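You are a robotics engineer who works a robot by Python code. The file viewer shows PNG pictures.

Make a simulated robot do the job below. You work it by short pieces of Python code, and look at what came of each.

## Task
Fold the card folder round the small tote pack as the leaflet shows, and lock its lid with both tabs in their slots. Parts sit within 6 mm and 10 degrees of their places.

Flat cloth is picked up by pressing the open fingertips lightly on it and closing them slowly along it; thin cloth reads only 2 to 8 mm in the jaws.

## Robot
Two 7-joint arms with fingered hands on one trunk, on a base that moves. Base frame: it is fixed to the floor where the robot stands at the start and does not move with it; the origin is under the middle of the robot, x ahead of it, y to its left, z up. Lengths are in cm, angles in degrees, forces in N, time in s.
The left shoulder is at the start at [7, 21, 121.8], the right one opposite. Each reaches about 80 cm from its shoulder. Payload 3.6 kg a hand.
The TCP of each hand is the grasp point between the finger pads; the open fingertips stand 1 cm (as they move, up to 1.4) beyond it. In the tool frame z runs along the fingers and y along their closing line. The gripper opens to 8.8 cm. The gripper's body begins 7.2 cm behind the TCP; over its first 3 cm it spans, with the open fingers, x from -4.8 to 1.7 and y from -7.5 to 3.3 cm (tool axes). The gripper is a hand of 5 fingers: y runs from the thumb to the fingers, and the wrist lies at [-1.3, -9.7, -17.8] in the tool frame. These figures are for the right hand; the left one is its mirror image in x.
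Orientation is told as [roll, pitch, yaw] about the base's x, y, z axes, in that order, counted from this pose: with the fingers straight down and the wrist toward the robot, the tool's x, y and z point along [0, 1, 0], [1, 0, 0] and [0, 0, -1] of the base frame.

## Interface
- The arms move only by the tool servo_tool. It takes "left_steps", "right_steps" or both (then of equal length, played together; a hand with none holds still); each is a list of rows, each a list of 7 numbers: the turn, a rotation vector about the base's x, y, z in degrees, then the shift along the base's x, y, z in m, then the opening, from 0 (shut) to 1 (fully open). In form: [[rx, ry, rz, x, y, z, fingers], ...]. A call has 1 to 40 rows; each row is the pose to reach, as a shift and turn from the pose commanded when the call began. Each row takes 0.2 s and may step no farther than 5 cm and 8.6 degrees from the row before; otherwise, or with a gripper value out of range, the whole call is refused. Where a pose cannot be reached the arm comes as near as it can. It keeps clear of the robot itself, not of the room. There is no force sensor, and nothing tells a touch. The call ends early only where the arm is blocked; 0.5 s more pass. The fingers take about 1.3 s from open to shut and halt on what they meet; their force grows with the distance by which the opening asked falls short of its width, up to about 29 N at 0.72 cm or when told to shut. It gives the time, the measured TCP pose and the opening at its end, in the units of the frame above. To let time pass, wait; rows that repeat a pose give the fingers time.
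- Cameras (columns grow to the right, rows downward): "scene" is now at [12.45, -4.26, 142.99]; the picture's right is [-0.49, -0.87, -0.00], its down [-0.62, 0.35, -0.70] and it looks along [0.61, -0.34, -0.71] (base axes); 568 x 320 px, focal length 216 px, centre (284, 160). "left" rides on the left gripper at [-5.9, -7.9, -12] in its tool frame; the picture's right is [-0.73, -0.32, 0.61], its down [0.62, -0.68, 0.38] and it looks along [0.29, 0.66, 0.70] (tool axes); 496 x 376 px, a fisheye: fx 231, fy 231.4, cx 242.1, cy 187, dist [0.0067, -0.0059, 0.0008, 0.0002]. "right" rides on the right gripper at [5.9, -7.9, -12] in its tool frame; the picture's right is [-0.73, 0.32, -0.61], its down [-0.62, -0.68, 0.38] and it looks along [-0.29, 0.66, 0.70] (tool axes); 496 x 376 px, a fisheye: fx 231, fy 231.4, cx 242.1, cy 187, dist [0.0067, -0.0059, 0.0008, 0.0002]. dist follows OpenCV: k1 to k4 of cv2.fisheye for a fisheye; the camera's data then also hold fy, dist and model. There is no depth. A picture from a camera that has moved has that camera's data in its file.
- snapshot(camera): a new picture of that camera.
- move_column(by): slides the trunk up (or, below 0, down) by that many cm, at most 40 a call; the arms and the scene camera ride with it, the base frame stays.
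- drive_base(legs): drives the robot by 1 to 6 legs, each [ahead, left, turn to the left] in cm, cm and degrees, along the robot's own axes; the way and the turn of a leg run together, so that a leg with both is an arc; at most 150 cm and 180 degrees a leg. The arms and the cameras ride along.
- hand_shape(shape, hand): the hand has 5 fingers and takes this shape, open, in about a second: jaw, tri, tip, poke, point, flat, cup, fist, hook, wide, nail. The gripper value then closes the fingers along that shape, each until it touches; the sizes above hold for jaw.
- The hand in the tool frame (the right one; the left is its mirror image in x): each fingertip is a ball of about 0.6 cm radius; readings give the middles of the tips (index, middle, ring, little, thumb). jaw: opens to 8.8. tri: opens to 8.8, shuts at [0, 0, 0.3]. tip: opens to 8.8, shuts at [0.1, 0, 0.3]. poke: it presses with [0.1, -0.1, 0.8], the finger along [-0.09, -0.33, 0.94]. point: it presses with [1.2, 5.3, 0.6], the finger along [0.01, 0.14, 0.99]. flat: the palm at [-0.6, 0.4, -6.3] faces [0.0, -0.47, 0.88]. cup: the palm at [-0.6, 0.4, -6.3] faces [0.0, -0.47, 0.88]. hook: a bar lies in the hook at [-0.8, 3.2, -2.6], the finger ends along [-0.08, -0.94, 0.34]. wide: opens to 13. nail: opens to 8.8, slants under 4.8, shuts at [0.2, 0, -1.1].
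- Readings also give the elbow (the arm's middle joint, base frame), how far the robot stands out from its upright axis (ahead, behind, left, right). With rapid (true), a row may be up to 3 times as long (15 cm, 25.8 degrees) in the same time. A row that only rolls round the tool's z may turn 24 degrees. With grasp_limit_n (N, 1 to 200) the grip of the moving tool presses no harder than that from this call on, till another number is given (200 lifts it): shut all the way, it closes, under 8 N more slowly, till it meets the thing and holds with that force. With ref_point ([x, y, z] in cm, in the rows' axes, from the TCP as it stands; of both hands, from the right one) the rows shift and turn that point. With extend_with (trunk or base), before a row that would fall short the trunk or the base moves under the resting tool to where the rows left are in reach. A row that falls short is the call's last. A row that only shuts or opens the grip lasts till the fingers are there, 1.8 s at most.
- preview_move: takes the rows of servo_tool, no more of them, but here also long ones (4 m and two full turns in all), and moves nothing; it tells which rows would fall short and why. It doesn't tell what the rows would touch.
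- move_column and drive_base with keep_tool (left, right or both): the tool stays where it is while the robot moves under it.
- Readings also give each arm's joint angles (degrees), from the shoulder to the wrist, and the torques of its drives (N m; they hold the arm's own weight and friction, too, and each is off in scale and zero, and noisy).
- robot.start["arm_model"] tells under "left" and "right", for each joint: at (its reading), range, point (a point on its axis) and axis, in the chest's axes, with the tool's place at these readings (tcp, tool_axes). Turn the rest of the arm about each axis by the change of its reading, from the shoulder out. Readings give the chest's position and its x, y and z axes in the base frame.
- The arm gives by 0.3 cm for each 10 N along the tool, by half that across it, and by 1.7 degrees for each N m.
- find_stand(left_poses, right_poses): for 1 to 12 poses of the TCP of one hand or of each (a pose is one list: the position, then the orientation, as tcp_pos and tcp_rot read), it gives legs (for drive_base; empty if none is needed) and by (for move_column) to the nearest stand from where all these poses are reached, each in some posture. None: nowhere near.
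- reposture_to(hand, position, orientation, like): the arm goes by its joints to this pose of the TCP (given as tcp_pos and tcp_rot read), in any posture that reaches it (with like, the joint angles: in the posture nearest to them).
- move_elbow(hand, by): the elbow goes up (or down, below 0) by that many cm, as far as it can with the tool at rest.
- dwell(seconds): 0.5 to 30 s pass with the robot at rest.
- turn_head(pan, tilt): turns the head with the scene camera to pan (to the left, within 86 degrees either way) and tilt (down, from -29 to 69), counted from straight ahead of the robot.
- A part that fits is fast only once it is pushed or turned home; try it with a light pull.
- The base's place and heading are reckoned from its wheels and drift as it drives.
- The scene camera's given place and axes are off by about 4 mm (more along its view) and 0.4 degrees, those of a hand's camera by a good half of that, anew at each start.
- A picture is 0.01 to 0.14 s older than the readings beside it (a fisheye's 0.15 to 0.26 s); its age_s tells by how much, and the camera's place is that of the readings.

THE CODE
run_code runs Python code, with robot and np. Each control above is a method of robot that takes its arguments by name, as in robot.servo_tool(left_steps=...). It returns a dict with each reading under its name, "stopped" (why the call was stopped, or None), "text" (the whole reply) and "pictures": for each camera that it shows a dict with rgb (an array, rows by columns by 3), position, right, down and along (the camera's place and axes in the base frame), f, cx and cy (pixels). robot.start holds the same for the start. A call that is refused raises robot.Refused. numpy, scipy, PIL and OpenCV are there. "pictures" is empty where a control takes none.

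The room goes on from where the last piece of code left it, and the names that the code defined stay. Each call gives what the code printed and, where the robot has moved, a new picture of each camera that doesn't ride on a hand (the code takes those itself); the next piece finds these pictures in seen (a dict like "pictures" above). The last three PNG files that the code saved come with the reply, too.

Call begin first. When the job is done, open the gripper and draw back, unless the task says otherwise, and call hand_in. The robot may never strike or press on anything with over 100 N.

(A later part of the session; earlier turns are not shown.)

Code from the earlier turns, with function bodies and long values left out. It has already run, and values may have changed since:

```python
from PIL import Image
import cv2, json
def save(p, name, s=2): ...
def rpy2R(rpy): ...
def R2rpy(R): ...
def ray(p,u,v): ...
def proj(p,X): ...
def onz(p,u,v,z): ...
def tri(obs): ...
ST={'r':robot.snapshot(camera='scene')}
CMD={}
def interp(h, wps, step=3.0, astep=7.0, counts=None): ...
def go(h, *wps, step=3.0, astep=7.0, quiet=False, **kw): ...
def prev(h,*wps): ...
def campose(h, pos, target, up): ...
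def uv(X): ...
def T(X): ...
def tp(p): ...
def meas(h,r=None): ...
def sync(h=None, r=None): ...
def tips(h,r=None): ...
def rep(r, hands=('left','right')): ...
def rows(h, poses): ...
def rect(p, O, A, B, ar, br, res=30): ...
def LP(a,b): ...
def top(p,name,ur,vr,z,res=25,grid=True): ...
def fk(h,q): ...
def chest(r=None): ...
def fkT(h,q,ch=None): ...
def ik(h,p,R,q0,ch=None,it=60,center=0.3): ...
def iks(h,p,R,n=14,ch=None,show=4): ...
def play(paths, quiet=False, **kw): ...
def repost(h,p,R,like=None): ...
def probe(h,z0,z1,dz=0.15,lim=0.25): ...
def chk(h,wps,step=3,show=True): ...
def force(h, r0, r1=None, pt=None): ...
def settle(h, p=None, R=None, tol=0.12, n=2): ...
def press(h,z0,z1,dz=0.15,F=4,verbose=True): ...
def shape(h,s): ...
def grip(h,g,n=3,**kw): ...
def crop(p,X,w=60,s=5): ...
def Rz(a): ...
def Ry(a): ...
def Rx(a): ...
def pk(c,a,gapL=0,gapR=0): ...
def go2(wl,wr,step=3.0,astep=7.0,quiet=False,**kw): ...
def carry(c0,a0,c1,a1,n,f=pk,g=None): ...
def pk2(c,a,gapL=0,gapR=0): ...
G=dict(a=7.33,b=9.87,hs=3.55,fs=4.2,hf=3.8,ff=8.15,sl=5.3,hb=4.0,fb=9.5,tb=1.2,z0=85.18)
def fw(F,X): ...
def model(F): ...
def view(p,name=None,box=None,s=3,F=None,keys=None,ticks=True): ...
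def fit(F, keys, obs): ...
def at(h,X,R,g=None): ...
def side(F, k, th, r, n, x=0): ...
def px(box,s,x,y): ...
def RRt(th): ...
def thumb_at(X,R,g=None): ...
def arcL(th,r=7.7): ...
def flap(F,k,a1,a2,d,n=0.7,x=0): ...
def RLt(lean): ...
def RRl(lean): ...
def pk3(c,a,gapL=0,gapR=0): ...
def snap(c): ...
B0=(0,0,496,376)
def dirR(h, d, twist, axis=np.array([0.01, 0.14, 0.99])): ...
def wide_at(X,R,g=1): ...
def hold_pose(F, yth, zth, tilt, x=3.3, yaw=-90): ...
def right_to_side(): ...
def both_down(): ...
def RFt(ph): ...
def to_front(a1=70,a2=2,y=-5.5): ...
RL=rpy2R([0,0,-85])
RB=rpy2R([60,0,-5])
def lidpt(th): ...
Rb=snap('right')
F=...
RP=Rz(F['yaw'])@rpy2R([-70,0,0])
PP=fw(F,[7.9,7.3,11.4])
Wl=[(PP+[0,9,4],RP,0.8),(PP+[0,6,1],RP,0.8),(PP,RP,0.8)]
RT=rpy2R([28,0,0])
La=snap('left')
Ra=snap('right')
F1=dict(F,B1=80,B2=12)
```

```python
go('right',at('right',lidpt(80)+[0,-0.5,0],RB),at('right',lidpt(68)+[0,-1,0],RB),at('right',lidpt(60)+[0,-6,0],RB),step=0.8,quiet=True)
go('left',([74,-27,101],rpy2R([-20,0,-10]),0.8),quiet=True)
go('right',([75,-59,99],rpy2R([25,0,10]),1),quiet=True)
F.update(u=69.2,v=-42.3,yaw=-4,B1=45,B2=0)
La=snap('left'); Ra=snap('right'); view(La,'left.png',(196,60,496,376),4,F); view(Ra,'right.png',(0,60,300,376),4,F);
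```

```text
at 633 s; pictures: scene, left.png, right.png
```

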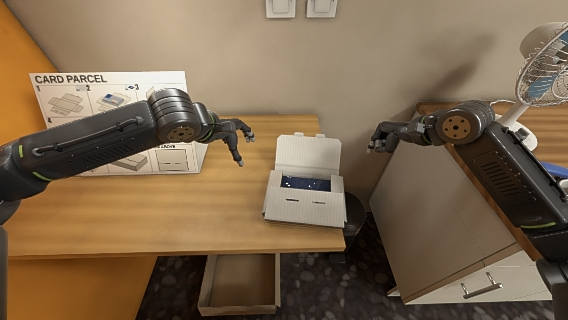

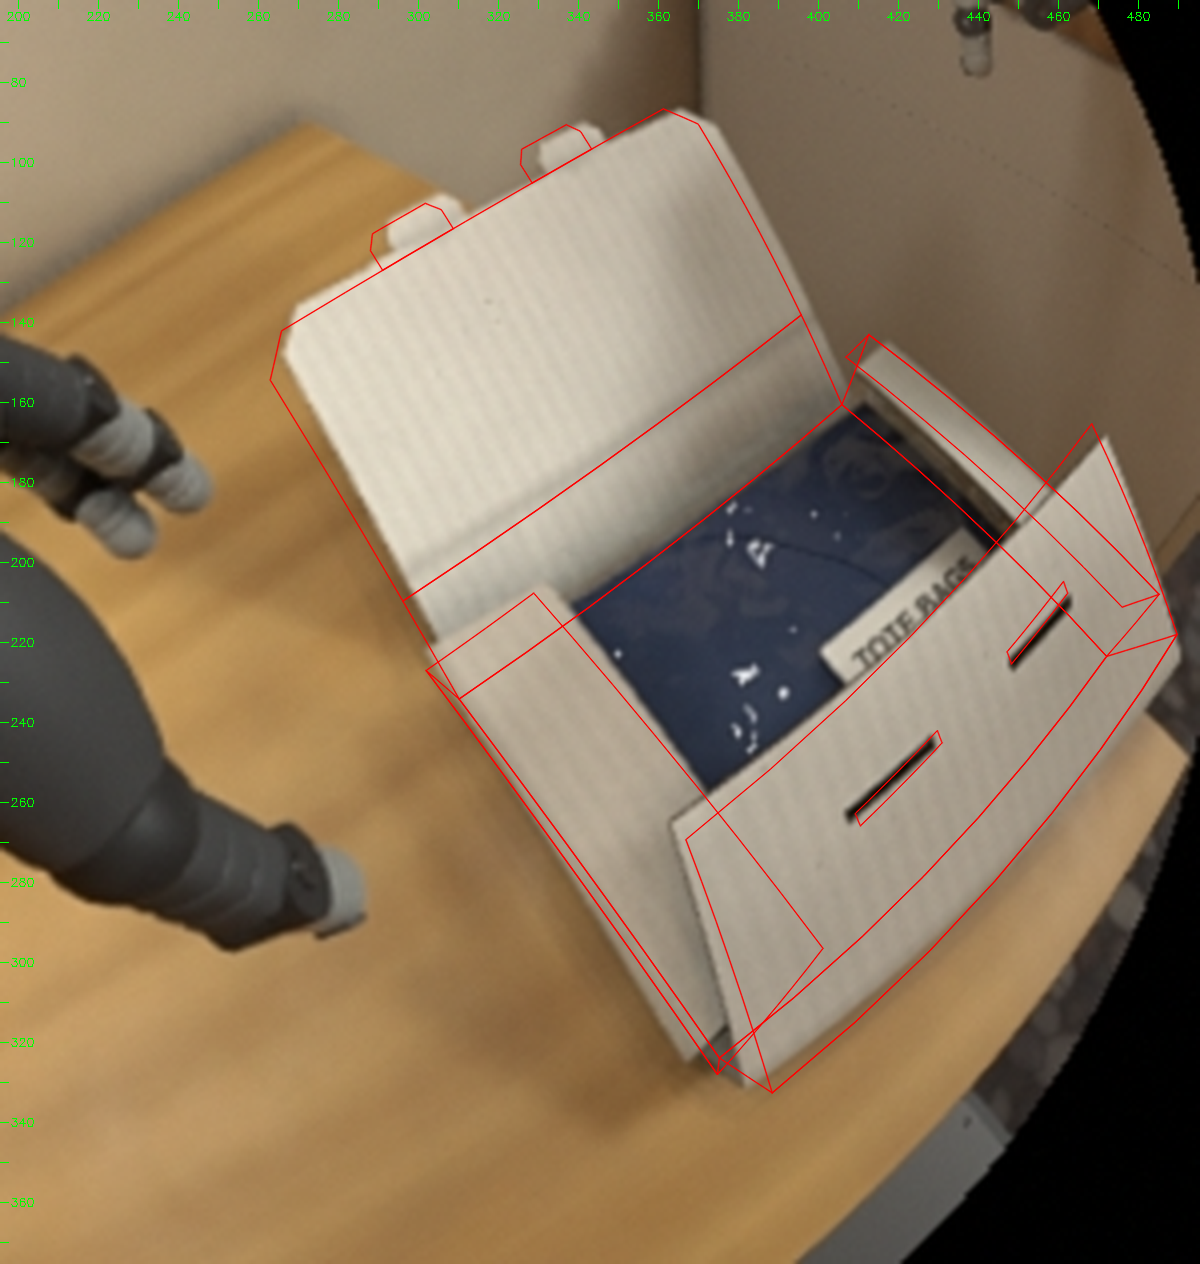

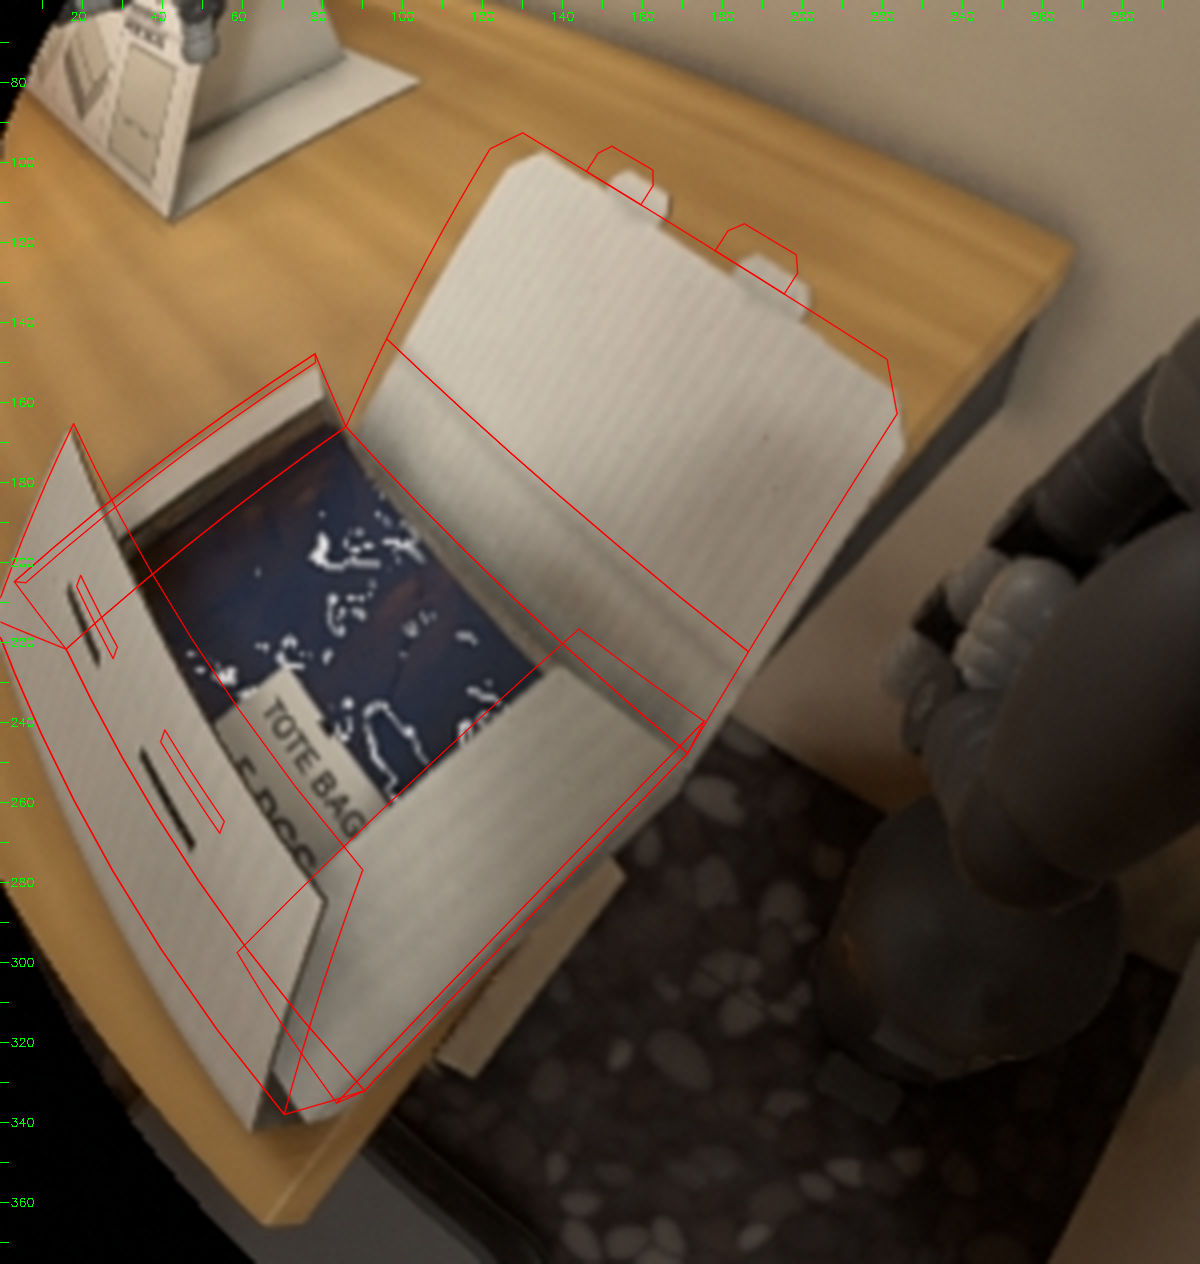

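```python
bl=(196,60,496,376); br=(0,60,300,376)
obs=[(La,'Bf',1,*px(bl,4,282,353)),(La,'Bf',2,*px(bl,4,297,305)),(La,'Bf',3,*px(bl,4,681,108)),(La,'Bf',4,*px(bl,4,717,126)),(La,'Ff',1,*px(bl,4,671,822)),(La,'Ff',2,*px(bl,4,1106,435)),(La,'Ff',0,*px(bl,4,746,1086)),(La,'Lf',0,*px(bl,4,688,1062)),(La,'Lf',2,*px(bl,4,541,585)),(La,'Rf',3,*px(bl,4,889,342)),
(Ra,'Bf',1,*px(br,4,505,172)),(Ra,'Bf',2,*px(br,4,541,151)),(Ra,'Bf',3,*px(br,4,896,395)),(Ra,'Bf',4,*px(br,4,906,450)),(Ra,'Ff',1,*px(br,4,72,432)),(Ra,'Ff',2,*px(br,4,326,900)),(Ra,'Ff',3,*px(br,4,253,1130)),(Ra,'Rf',0,*px(br,4,305,1122)),(Ra,'Rf',2,*px(br,4,557,663)),(Ra,'Lf',3,*px(br,4,316,362))]
F=fit(F,['u','v','yaw','B1','B2','F1','F2','L1','L2','R1','R2'],obs)
RL=Rz(F['yaw'])@rpy2R([0,0,-90])
Wl=[(fw(F,[0.8,3,16]),RL,0.95),(fw(F,[0.8,0,12]),RL,0.95),(fw(F,[0.8,0,5]),RL,0.95)]
RB=Rz(F['yaw'])@rpy2R([60,0,0])
def lidp(th,r,y=-8.0): return side(F,'B',th,r,0.72,x=y)
Wr=[at('right',lidp(32,8.5,-15)+[0,0,4],RB),at('right',lidp(32,8.5,-13),RB),at('right',lidp(32,8.5),RB)]
Wf=[at('right',lidp(th,r),RB) for th,r in [(42,8),(52,7),(60,5.5),(66,4.0),(72,3.2),(82,3.1),(90,3.1)]]
a=prev('left',*Wl); b=prev('right',*Wr,*Wf)
if 'every row' in a['text'] and 'every row' in b['text']:
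    go('left',*Wl,quiet=True); settle('left')
    z=CMD['left'][0][2]-(tips('left')[:,2].min()-88.6); rl0=press('left',z+0.4,z-1.0,dz=0.2,F=10,verbose=False); print(force('left',rl0),tips('left')-fw(F,[0,0,0]))
    go('right',*Wr,quiet=True); settle('right'); go('right',*Wf,step=0.7); rr0=ST['r']
    for th in (94,98,101):
        go('right',at('right',lidp(th,3.1),RB),quiet=True); f=force('right',rr0,pt=tips('right')[0]); print(th,tips('right')[0],f)
        if f[0]>2.5: break
    view(snap('right'),'right.png',None,2,dict(F,B1=th,B2=0)); view(snap('left'),'left.png',None,2,dict(F,B1=th,B2=0))
```

```text
{'u': 68.9, 'v': -42.34, 'yaw': -7.18, 'B1': 40.74, 'B2': 3.51, 'F1': 69.25, 'F2': 74.45, 'L1': 73.97, 'L2': 71.38, 'R1': 78.02, 'R2': 88.57} res [ 2.1  2.2  1.5  2.3  2.1  0.7  1.8  0.3  2.   2.7  1.   1.4  1.9  2.1  2.   3.4 -0.   0.   0.8 -0.   2.4 -3.3  1.7 -1.6  1.5 -0.5  0.9 -0.2  1.3 -3.5  2.1
 -2.1  0.3 -2.4  0.3 -2.1  1.9  0.1  2.2 -1.9]
every row is in reach
left fingertips at the last pose, as now bent (base frame): [[45.7, -68.9, 89.8], [47.0, -69.6, 89.8], [50.4, -66.2, 94.7], [51.4, -66.6, 95.3], [50.4, -62.0, 89.8]]
every row is in reach
right fingertips at the last pose, as now bent (base frame): [[50.9, -76.3, 88.3], [48.5, -79.7, 89.5], [47.6, -80.7, 88.8], [47.0, -81.5, 88.1], [49.1, -78.7, 90.4]]
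[ 0.79 -0.43 10.86] [[-0.43 -4.65  3.31]
 [ 0.91 -4.94  3.26]
 [ 2.95  0.26  8.1 ]
 [ 4.03  0.23  8.73]
 [ 1.36  4.62  3.29]]
t=649.9 stopped=None chestz=117.9
  right pos [ 76.11 -51.2   88.26] rpy [59.8 -0.  -7.1] gap 0.0 | err [0.25 0.33 0.01] 0.2deg | q [9.8, 35.2, -16.2, 102.6, 68.4, -39.8, 36.7] elbow [ 36. -75.  93.]
94 [ 75.93 -50.85  88.35] [-0.62 -0.53 -0.65]
98 [ 75.91 -50.91  88.34] [ 0.54  0.52 -1.25]
101 [ 75.64 -51.02  88.27] [1.37 0.62 0.23]
at 653 s; pictures: scene, right.png, left.png
```

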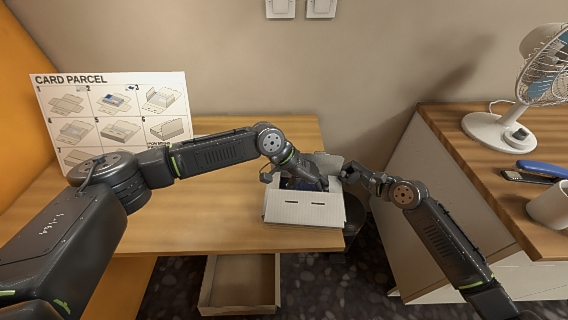

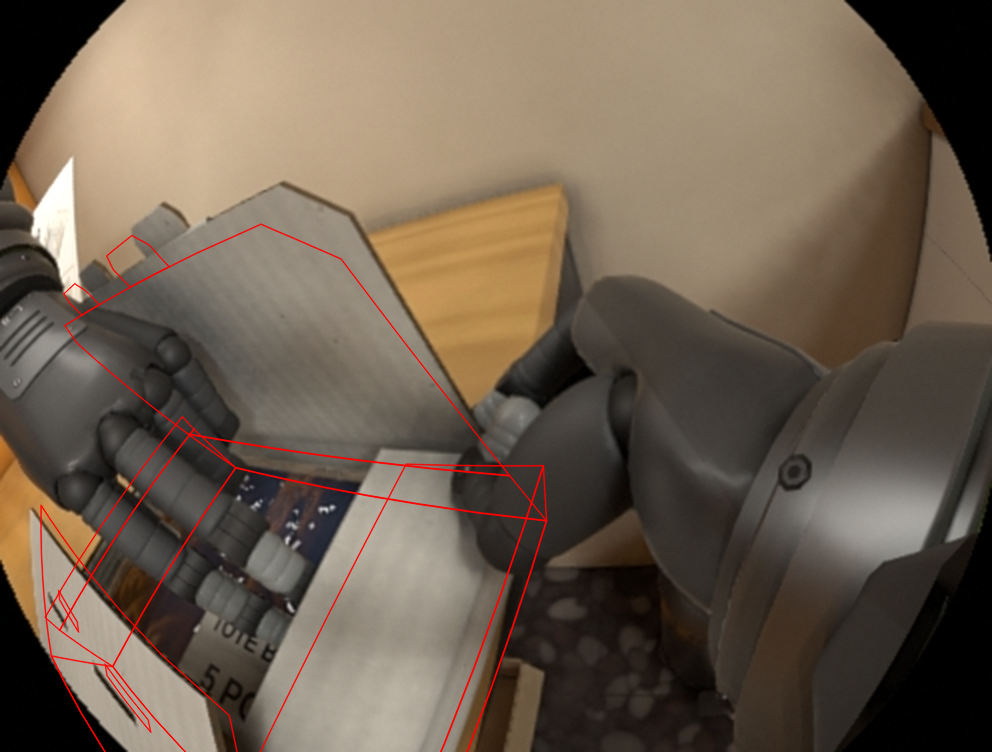

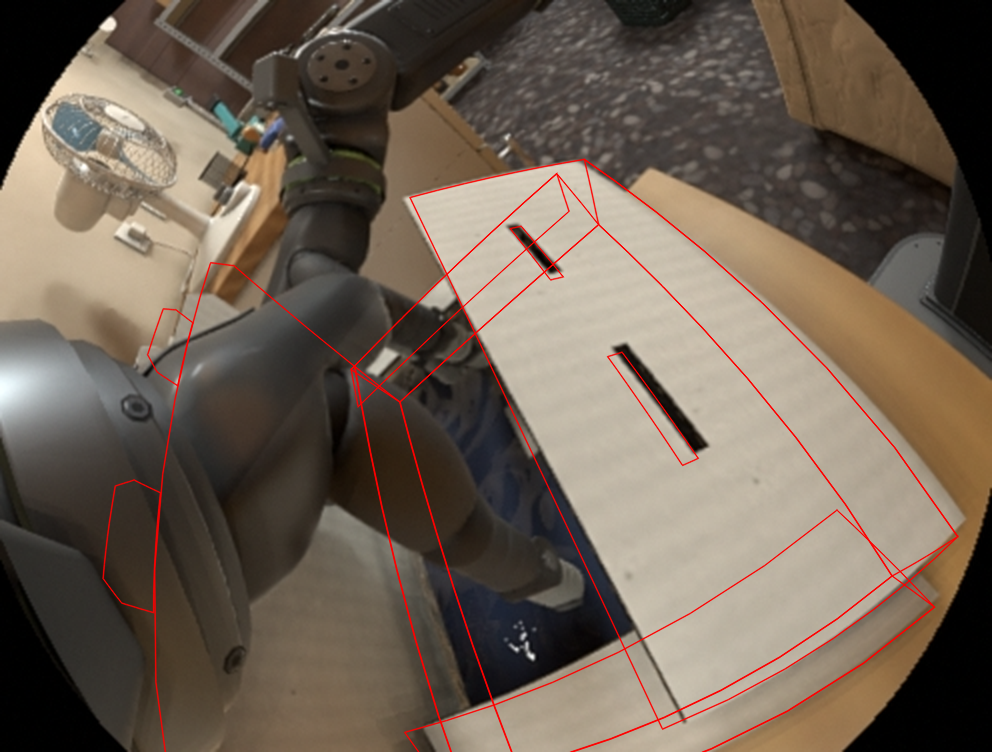

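```python
go('right',*[at('right',lidp(th,3.1),RB) for th in (90,78,66)],at('right',lidp(60,3.3,-15),RB),step=0.6,quiet=True)
go('left',(fw(F,[0.8,0,12]),RL,0.95),(fw(F,[0.8,4,18]),RL,0.95),([72,-27,102],rpy2R([-20,0,-10]),0.8),quiet=True)
go('right',at('right',lidp(60,8,-17),RB),([73,-59,101],rpy2R([25,0,10]),1),quiet=True)
F.update(B1=71,B2=0,R2=72)
La=snap('left'); Ra=snap('right'); view(La,'left.png',bl,4,F); view(Ra,'right.png',br,4,F);
```

```text
at 665 s; pictures: scene, left.png, right.png
```

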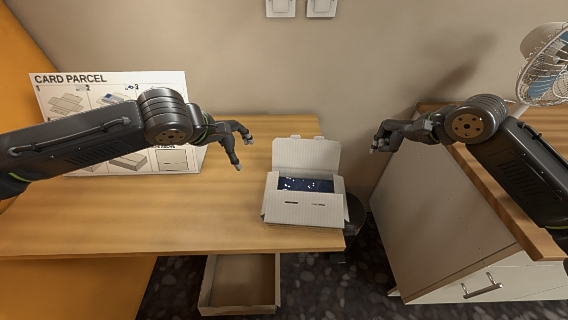

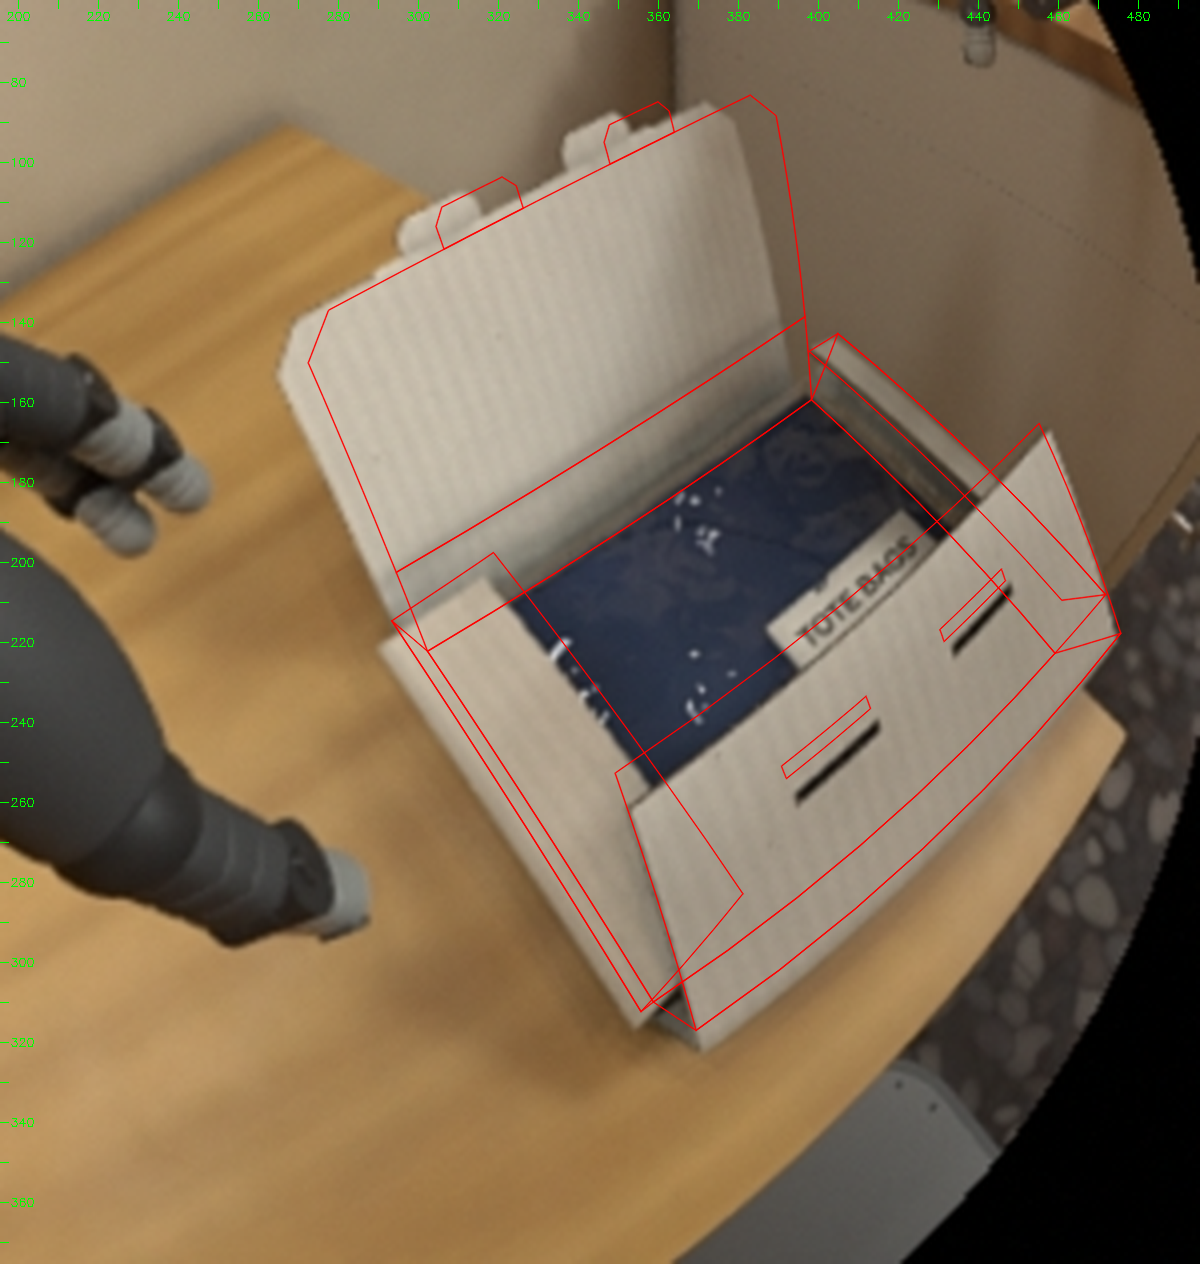

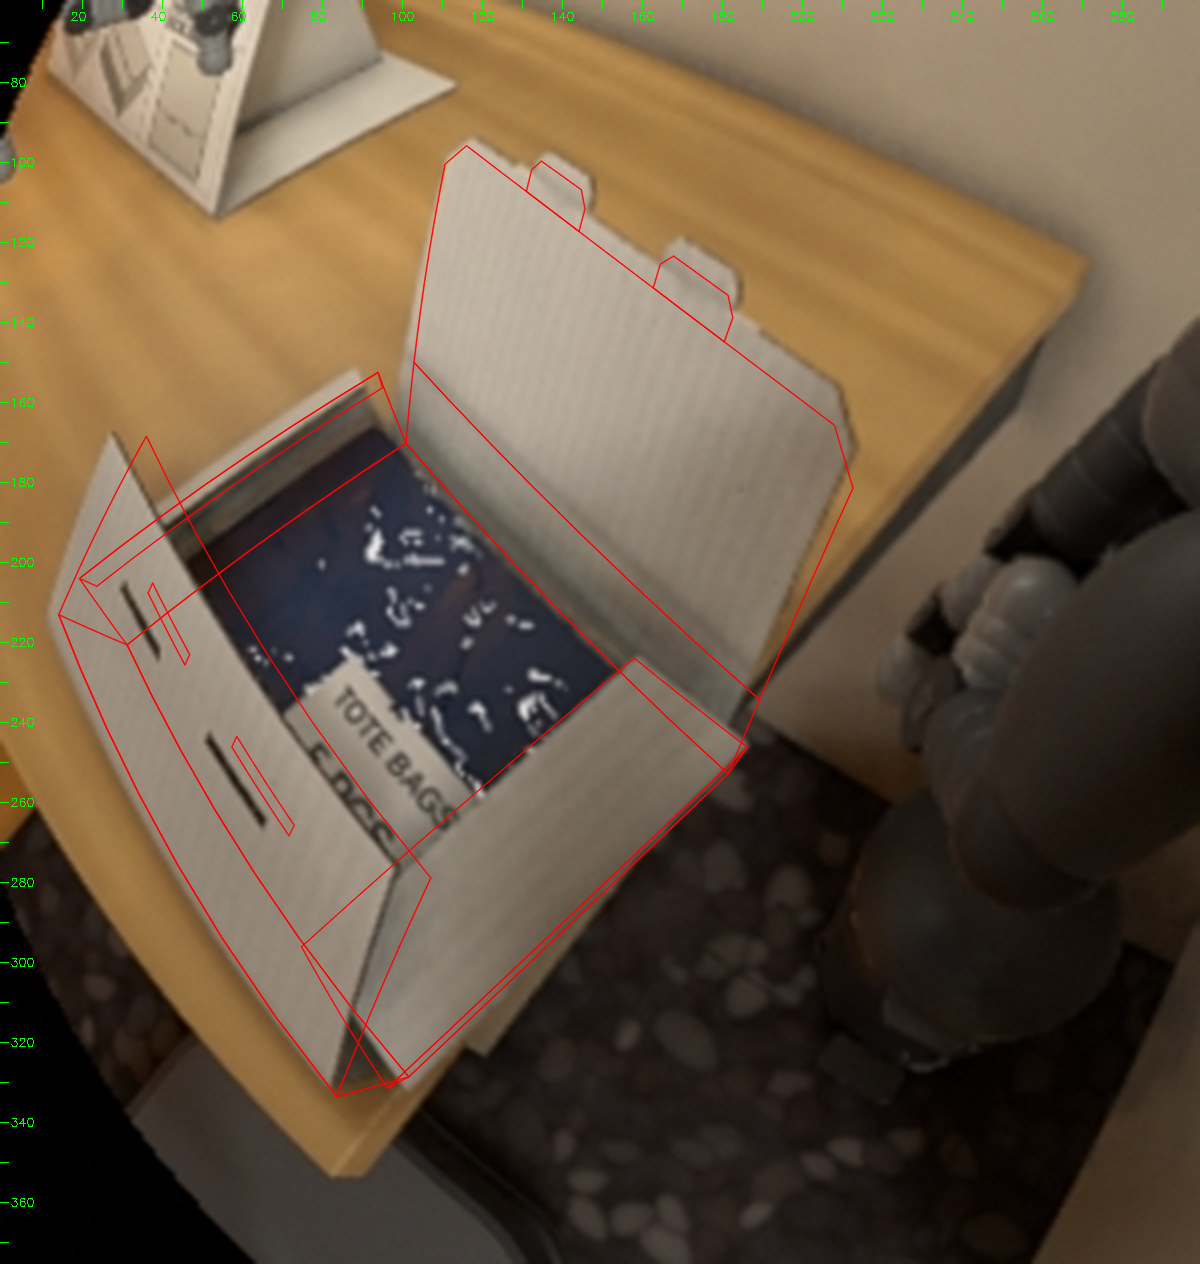

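```python
obsA=obs
obs=[(La,'Bf',1,*px(bl,4,277,376)),(La,'Bf',2,*px(bl,4,296,320)),(La,'Bf',3,*px(bl,4,706,102)),(La,'Bf',4,*px(bl,4,735,120)),(La,'Ff',1,*px(bl,4,629,809)),(La,'Ff',2,*px(bl,4,1050,430)),(La,'Ff',0,*px(bl,4,703,1050)),(La,'Lf',0,*px(bl,4,636,1027)),(La,'Lf',2,*px(bl,4,486,577)),(La,'Lf',3,*px(bl,4,379,652)),(La,'Rf',3,*px(bl,4,836,334)),
(Ra,'Bf',1,*px(br,4,445,160)),(Ra,'Bf',2,*px(br,4,471,139)),(Ra,'Bf',3,*px(br,4,838,385)),(Ra,'Bf',4,*px(br,4,857,449)),(Ra,'Ff',1,*px(br,4,111,432)),(Ra,'Ff',2,*px(br,4,399,868)),(Ra,'Ff',3,*px(br,4,332,1082)),(Ra,'Rf',0,*px(br,4,400,1090)),(Ra,'Rf',2,*px(br,4,632,660)),(Ra,'Lf',3,*px(br,4,358,369))]
F=fit(dict(F,B1=66),['u','v','yaw','B1','B2','F1','F2','L1','L2','R1','R2'],obs)
shape('left','jaw')
def lid_top(F,y,down=0): return flap(F,'B',F['B1'],F['B2'],G['fb']-down,0,y)
print(lid_top(F,0))
RP=Rz(F['yaw'])@Ry(12)@Rx(-38)@rpy2R([0,0,0])
PP=lid_top(F,6.6,1.7)-RP@[0,0,0.3]
Wl=[(PP-RP[:,2]*7,RP,0.6),(PP,RP,0.6)]
chk('left',Wl); a=prev('left',*Wl)
if 'every row' in a['text']:
    go('left',Wl[0],quiet=True); go('left',(PP-RP[:,2]*3,RP,0.5),quiet=True); settle('left'); go('left',(PP,RP,0.5),step=1)
    print(tips('left'),lid_top(F,6.6,1.7))
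    view(snap('left'),'left.png',None,2,F,['Bf','TL','TR']); view(snap('right'),'right.png',(40,40,280,220),5,F,['Bf','TL','TR'])
```

```text
{'u': 68.82, 'v': -41.82, 'yaw': -5.26, 'B1': 65.84, 'B2': -0.11, 'F1': 67.82, 'F2': 70.09, 'L1': 72.32, 'L2': 79.73, 'R1': 67.73, 'R2': 88.09} res [-0.5  0.  -0.9  0.8 -0.1 -0.8 -0.2 -0.4 -0.4  0.1 -0.2 -1.  -1.   0.2  0.6  1.6 -0.1  0.2 -0.6 -1.7 -1.4  0.2  0.6 -0.4  0.1  0.2 -0.   1.9 -0.7  0.9 -0.
  0.3 -0.3  0.2  0.5  1.4  0.8  0.6 -0.4 -0.5  0.1 -0.2]
[ 81.64 -43.    97.49]
   4 [ 83.15 -32.   101.57] [-38.  12.  -5.] e 0.00 margin 29 [ 82.  36. -80.  85.  86. -52.  59.] elb [ 56.   0. 115.] wr [ 78. -19. 117.]
   7 [ 81.61 -36.18  96.17] [-38.  12.  -5.] e 0.00 margin 33 [ 76.  32. -82.  87.  76. -48.  67.] elb [ 57.  -2. 111.] wr [ 76. -24. 111.]
every row is in reach
left fingertips at the last pose, as now bent (base frame): [[65.7, -67.1, 95.2], [66.1, -66.1, 94.2], [65.8, -64.7, 93.7], [66.6, -62.9, 94.0], [57.3, -62.2, 97.1]]
t=671.4 stopped=None chestz=117.9
  left pos [ 81.55 -36.23  96.29] rpy [-38.   12.1  -5.2] gap 4.4 | err [-0.07 -0.04  0.12] 0.1deg | q [75.1, 32.2, -80.0, 87.9, 74.9, -49.3, 67.2] elbow [ 56.  -1. 111.]
[[ 84.24 -37.06  95.8 ]
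 [ 84.13 -36.    94.98]
 [ 84.24 -34.62  94.29]
 [ 84.5  -32.95  94.29]
 [ 78.8  -36.19  96.68]] [ 81.55 -36.36  95.94]
at 671 s; pictures: scene, left.png, right.png
```

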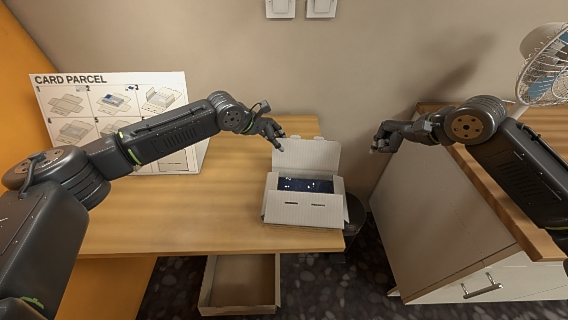

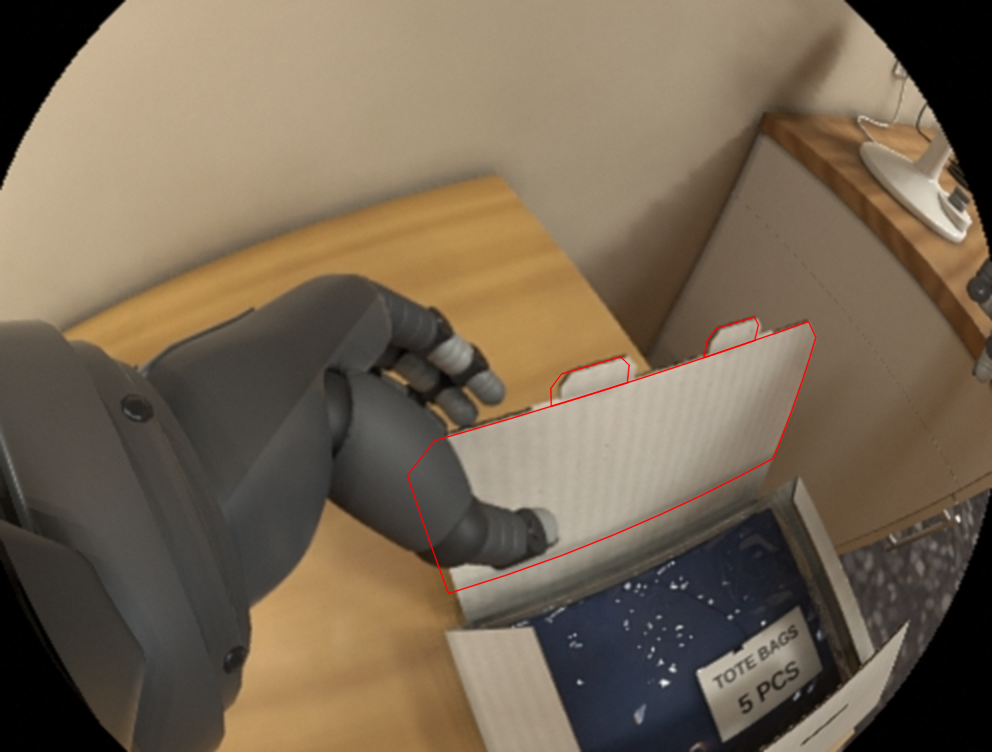

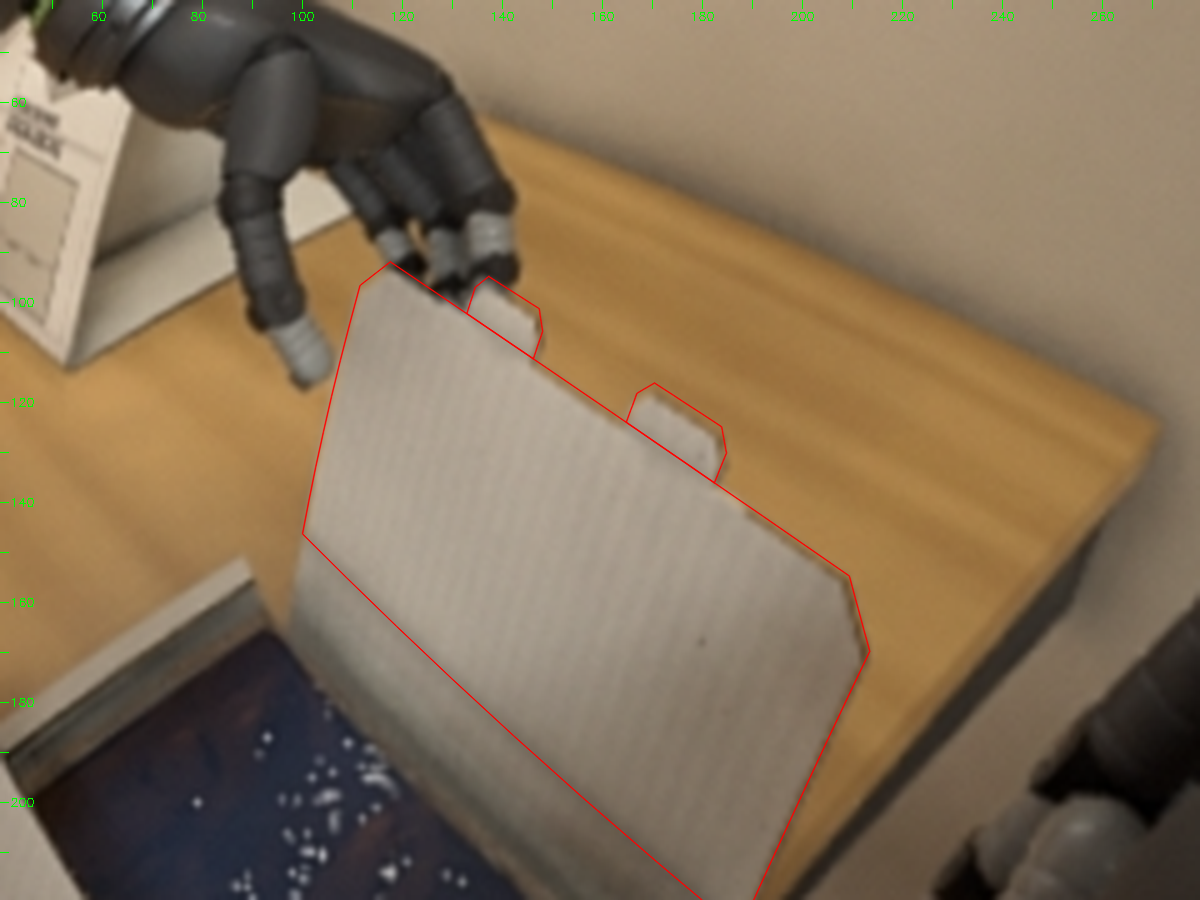

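```python
p,R,_=CMD['left']
play({'left':[(p,R,g) for g in (0.35,0.2,0.1,0.05,0,0,0)]},grasp_limit_n=12)
print(ST['r']['left_fingertips'])
La=snap('left'); Ra=snap('right'); bl2=(220,120,440,320); br2=(40,40,280,220)
view(La,'left.png',bl2,5,F,['Bf','TL','TR']); view(Ra,'right.png',br2,5,F,['Bf','TL','TR']);
```

```text
t=675.6 stopped=None chestz=117.9
  left pos [ 81.52 -36.2   96.33] rpy [-38.   12.   -5.1] gap 0.39 | err [-0.09 -0.02  0.16] 0.2deg | q [75.1, 32.2, -79.9, 88.1, 74.8, -49.3, 67.3] elbow [ 56.  -1. 111.]
[[-0.52, 0.62, 0.28], [0.92, 0.58, 0.18], [2.29, 0.45, -0.02], [3.56, 0.4, -1.15], [-0.03, -0.45, 0.11]]
at 676 s; pictures: scene, left.png, right.png
```

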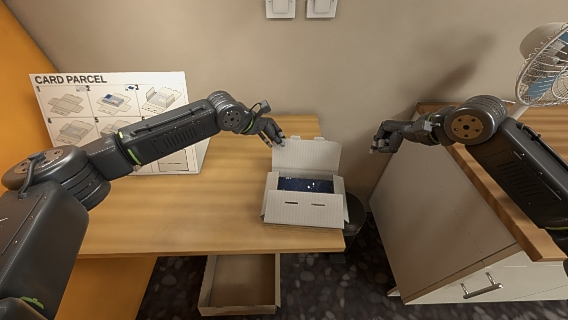

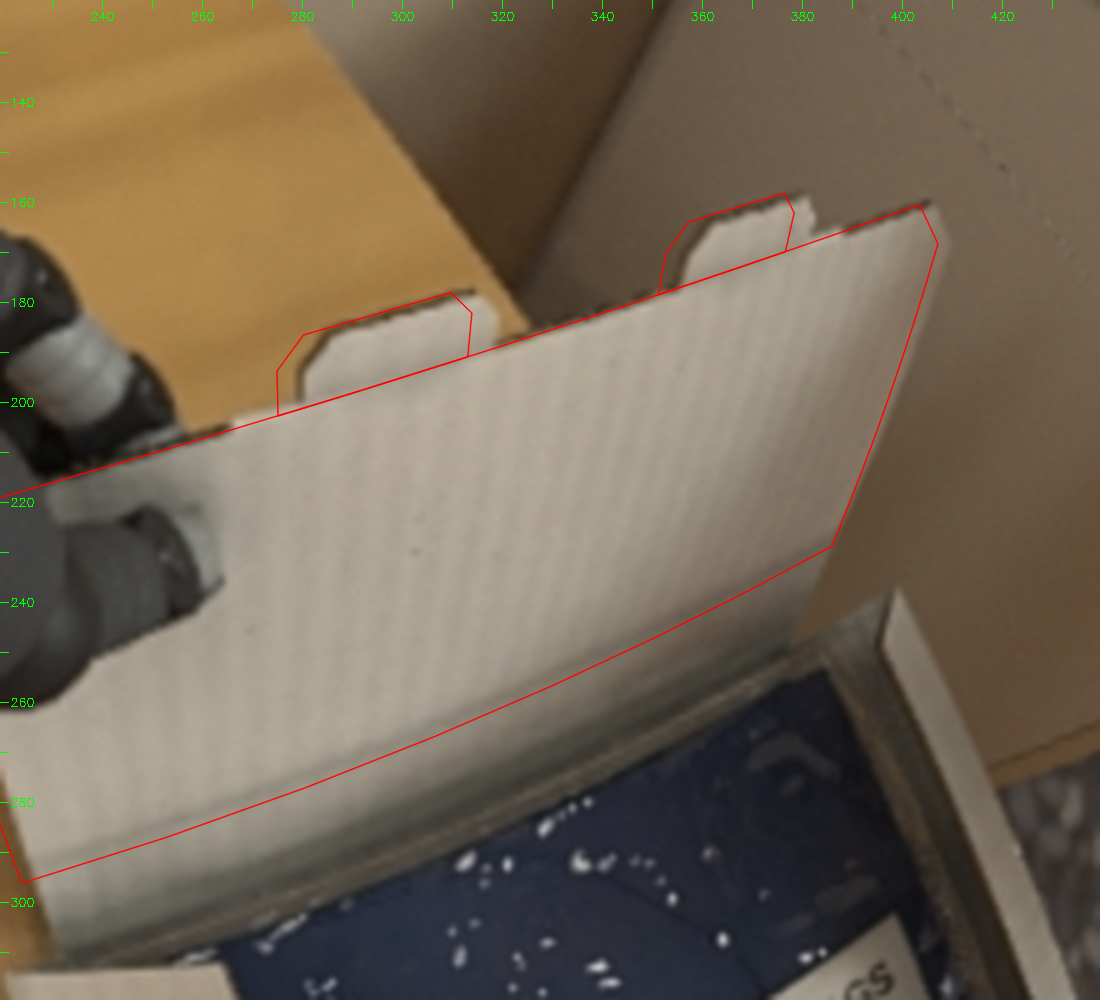

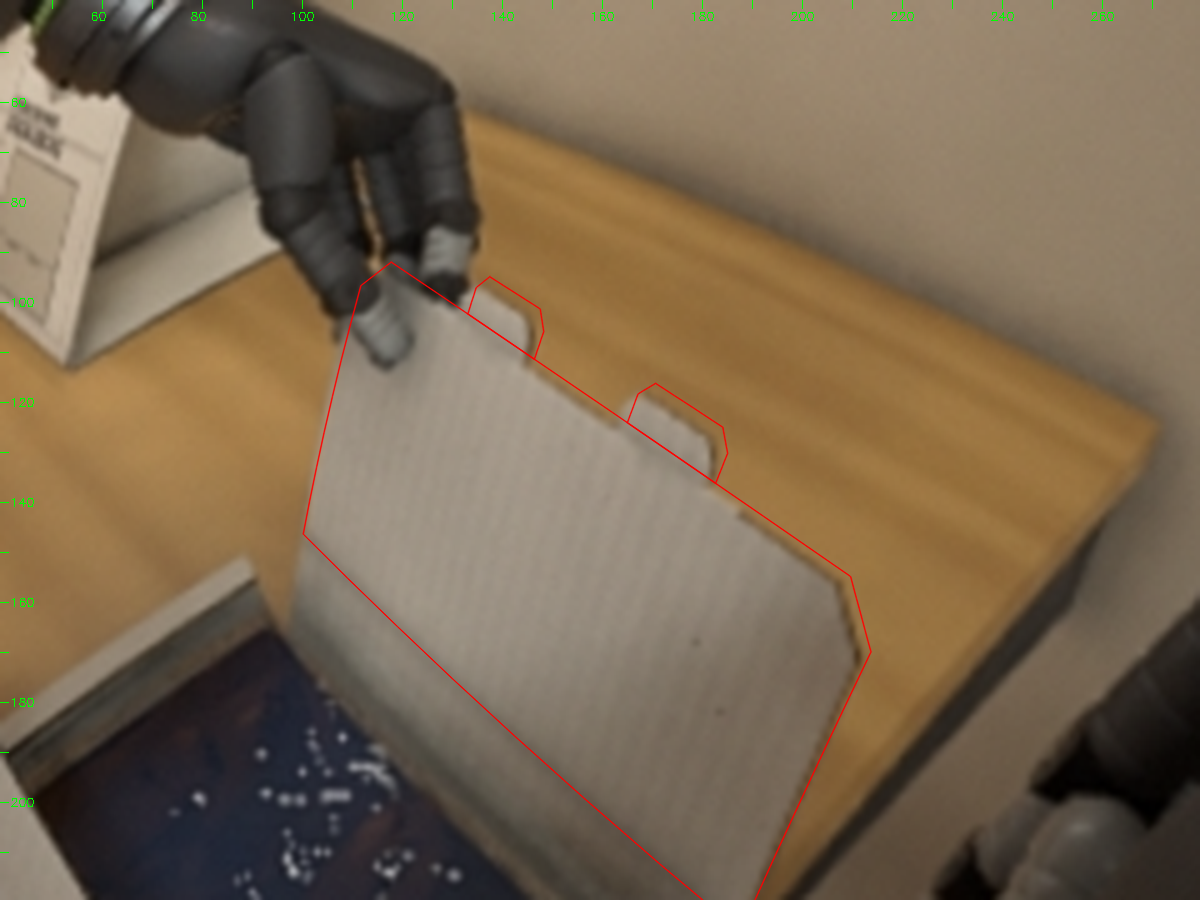

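```python
obs=[(La,'TL',0,*px(bl2,5,301,401)),(La,'TL',2,*px(bl2,5,329,336)),(La,'TL',3,*px(bl2,5,476,291)),(La,'TL',5,*px(bl2,5,497,344)),(La,'TR',0,*px(bl2,5,679,288)),(La,'TR',2,*px(bl2,5,709,220)),(La,'TR',3,*px(bl2,5,805,197)),(La,'Bf',3,*px(bl2,5,931,203)),(La,'Bf',4,*px(bl2,5,948,243)),(La,'Bf',5,*px(bl2,5,835,537)),(La,'Bf',0,*px(bl2,5,32,866)),
(Ra,'Bf',3,*px(br2,5,838,585)),(Ra,'Bf',4,*px(br2,5,860,660)),(Ra,'Bf',2,*px(br2,5,383,267)),(Ra,'TR',2,*px(br2,5,640,393)),(Ra,'TR',3,*px(br2,5,708,437)),(Ra,'TL',3,*px(br2,5,528,317)),(Ra,'Bw',0,*px(br2,5,290,620))]
FL=fit(F,['u','v','yaw','B1','B2'],obs)
def lidframe(F):
    t=np.radians(F['B1']+F['B2']); Rf=Rz(F['yaw'])
    return lid_top(F,0), Rf@np.array([np.cos(t),0,np.sin(t)]), Rf@np.array([-np.sin(t),0,np.cos(t)]), Rf@np.array([0,1.,0])
def tabpt(F,y,al,d=0.85,n=0.63):
    O,e1,e2,ey=lidframe(F); a=np.radians(al)
    return O+ey*y+(d*np.cos(a)+n*np.sin(a))*e1+(d*np.sin(a)-n*np.cos(a))*e2
RT=Rz(FL['yaw'])@rpy2R([28,5,0])
Wr=[at('right',tabpt(FL,-3.27,0,0.85,1.6)+[0,-4,5],RT),at('right',tabpt(FL,-3.27,0,0.85,1.6)+[0,0,2.5],RT),at('right',tabpt(FL,-3.27,0,0.85,1.2),RT)]
b=prev('right',*Wr,at('right',tabpt(FL,-3.27,115),RT),at('right',tabpt(FL,3.0,0),RT))
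def tipmark(im,p,box,s,h='right',r=0.55):
    X=tips(h)[0]; q=(proj(p,X)+0.5-box[:2])*s; rr=r/np.linalg.norm(X-p['position'])*p['f']*s
    cv2.circle(im,(int(q[0]),int(q[1])),int(rr),(0,255,255),1); return im
if 'every row' in b['text']:
    go('right',*Wr[:2],quiet=True); settle('right'); go('right',Wr[2],step=1); print(tips('right')[0],tabpt(FL,-3.27,0,0.85,1.2))
    La=snap('left'); Ra=snap('right'); bl2=(250,100,430,240); br2=(130,140,310,280)
    Image.fromarray(np.vstack([tipmark(view(La,None,bl2,6,FL,['Bf','TL','TR']),La,bl2,6),tipmark(view(Ra,None,br2,6,FL,['Bf','TL','TR']),Ra,br2,6)])).save('a.png')
```

```text
{'u': 69.06, 'v': -41.9, 'yaw': -5.91, 'B1': 66.56, 'B2': 1.79} res [-0.7  2.6 -0.5 -0.3 -0.2  0.4 -1.7  2.4  0.1  1.6  0.7  0.9  0.6 -0.1  1.6  1.1  1.3  0.8 -0.1  0.6 -1.6 -0.3  2.3 -0.7  2.2 -0.5  1.6 -1.5  2.5 -1.8  2.4
 -1.6  1.9 -1.9  1.1  2.9]
every row is in reach
right fingertips at the last pose, as now bent (base frame): [[61.3, -68.3, 98.2], [60.0, -70.8, 101.4], [59.1, -72.0, 101.5], [58.4, -73.0, 101.4], [60.7, -69.6, 101.6]]
t=680.4 stopped=None chestz=117.8
  right pos [ 82.5  -46.94  98.08] rpy [28.   5.1 -5.7] gap 0.0 | err [ 0.01 -0.14 -0.05] 0.2deg | q [61.2, 39.0, -56.3, 97.7, 55.4, -67.6, 65.8] elbow [ 52. -75. 107.]
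[ 82.39 -46.64  98.05] [ 82.51 -46.58  98.03]
at 680 s; pictures: scene, a.png
```

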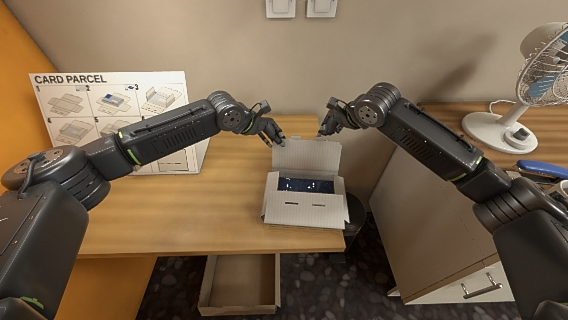

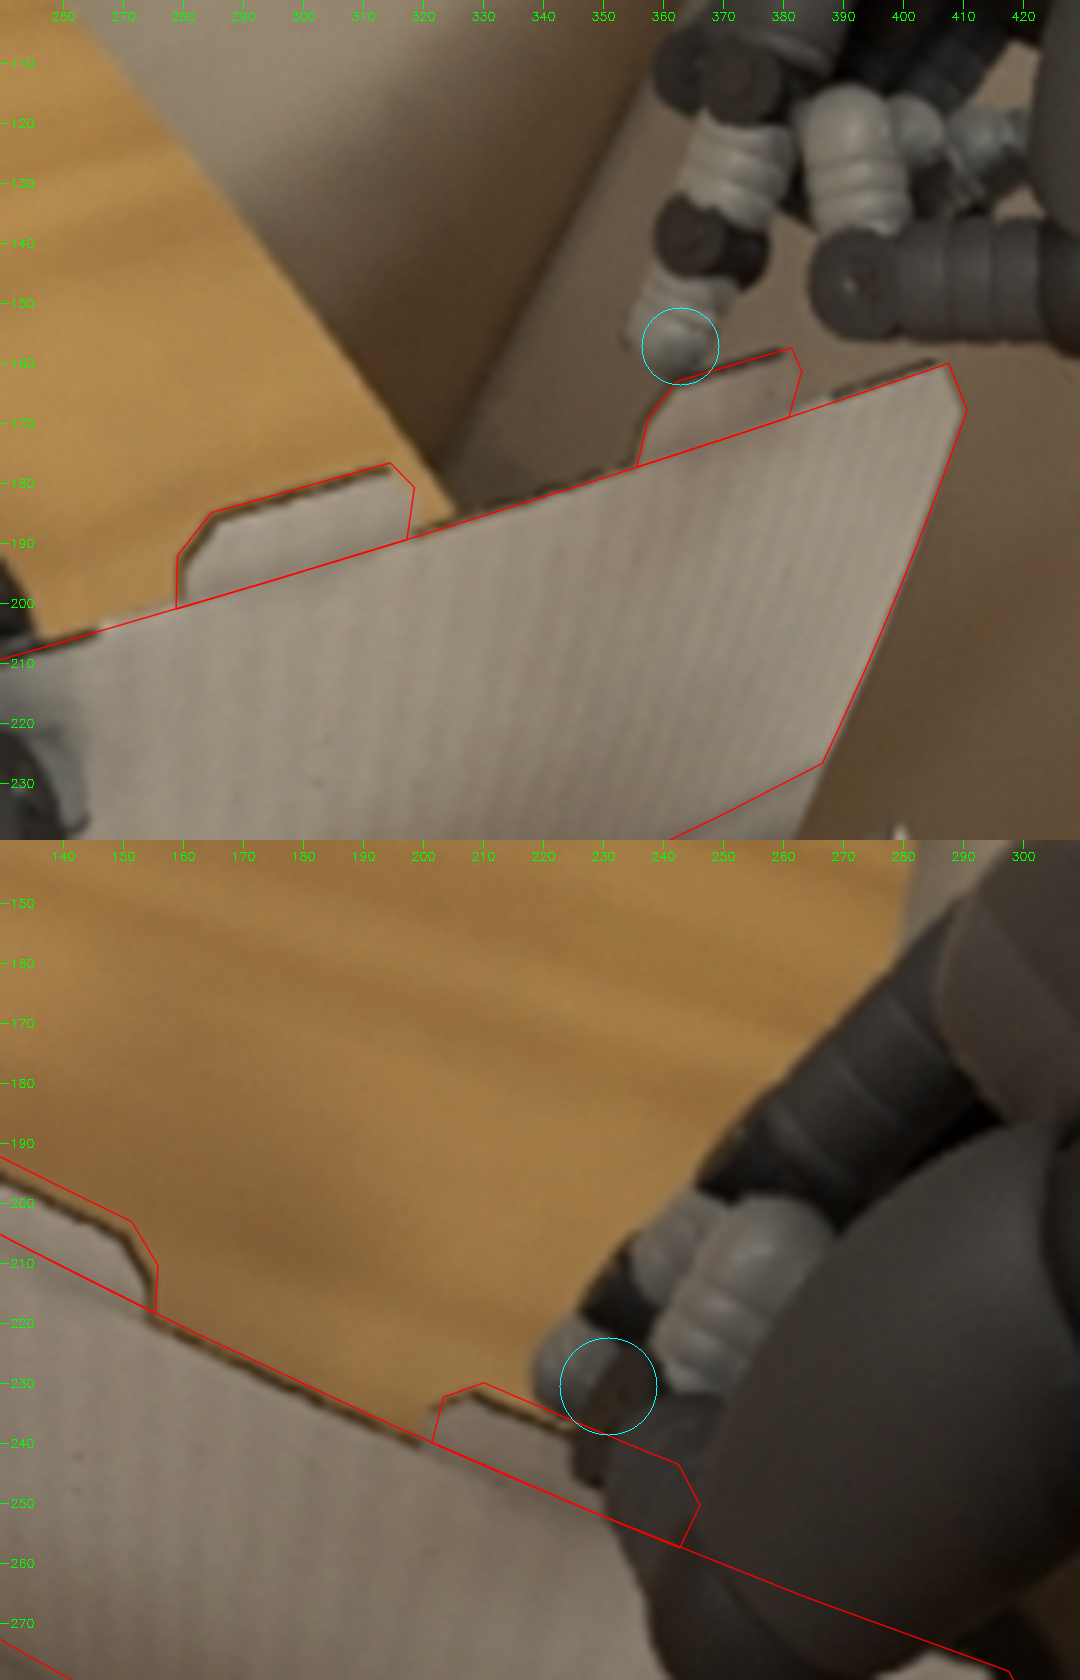

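```python
def bend(y,a0,a1,d=0.8,n=0.63,st=8):
    als=np.linspace(a0,a1,max(2,int(abs(a1-a0)/st)+1))
    go('right',*[at('right',tabpt(FL,y,a,d,n),RT) for a in als],step=0.3,quiet=True)
out=[]
for a0,a1 in ((-10,50),(50,100)):
    bend(-3.27,a0,a1); print(tips('right')[0],tabpt(FL,-3.27,a1,0.8))
    La=snap('left'); out.append(tipmark(view(La,None,bl2,6,dict(FL,TR=a1),['Bf','TL','TR']),La,bl2,6))
Image.fromarray(np.vstack(out)).save('a.png')
```

```text
[ 81.31 -46.46  98.54] [ 81.26 -46.45  98.68]
[ 80.81 -46.45  98.37] [ 80.43 -46.36  98.46]
at 685 s; pictures: scene, a.png
```

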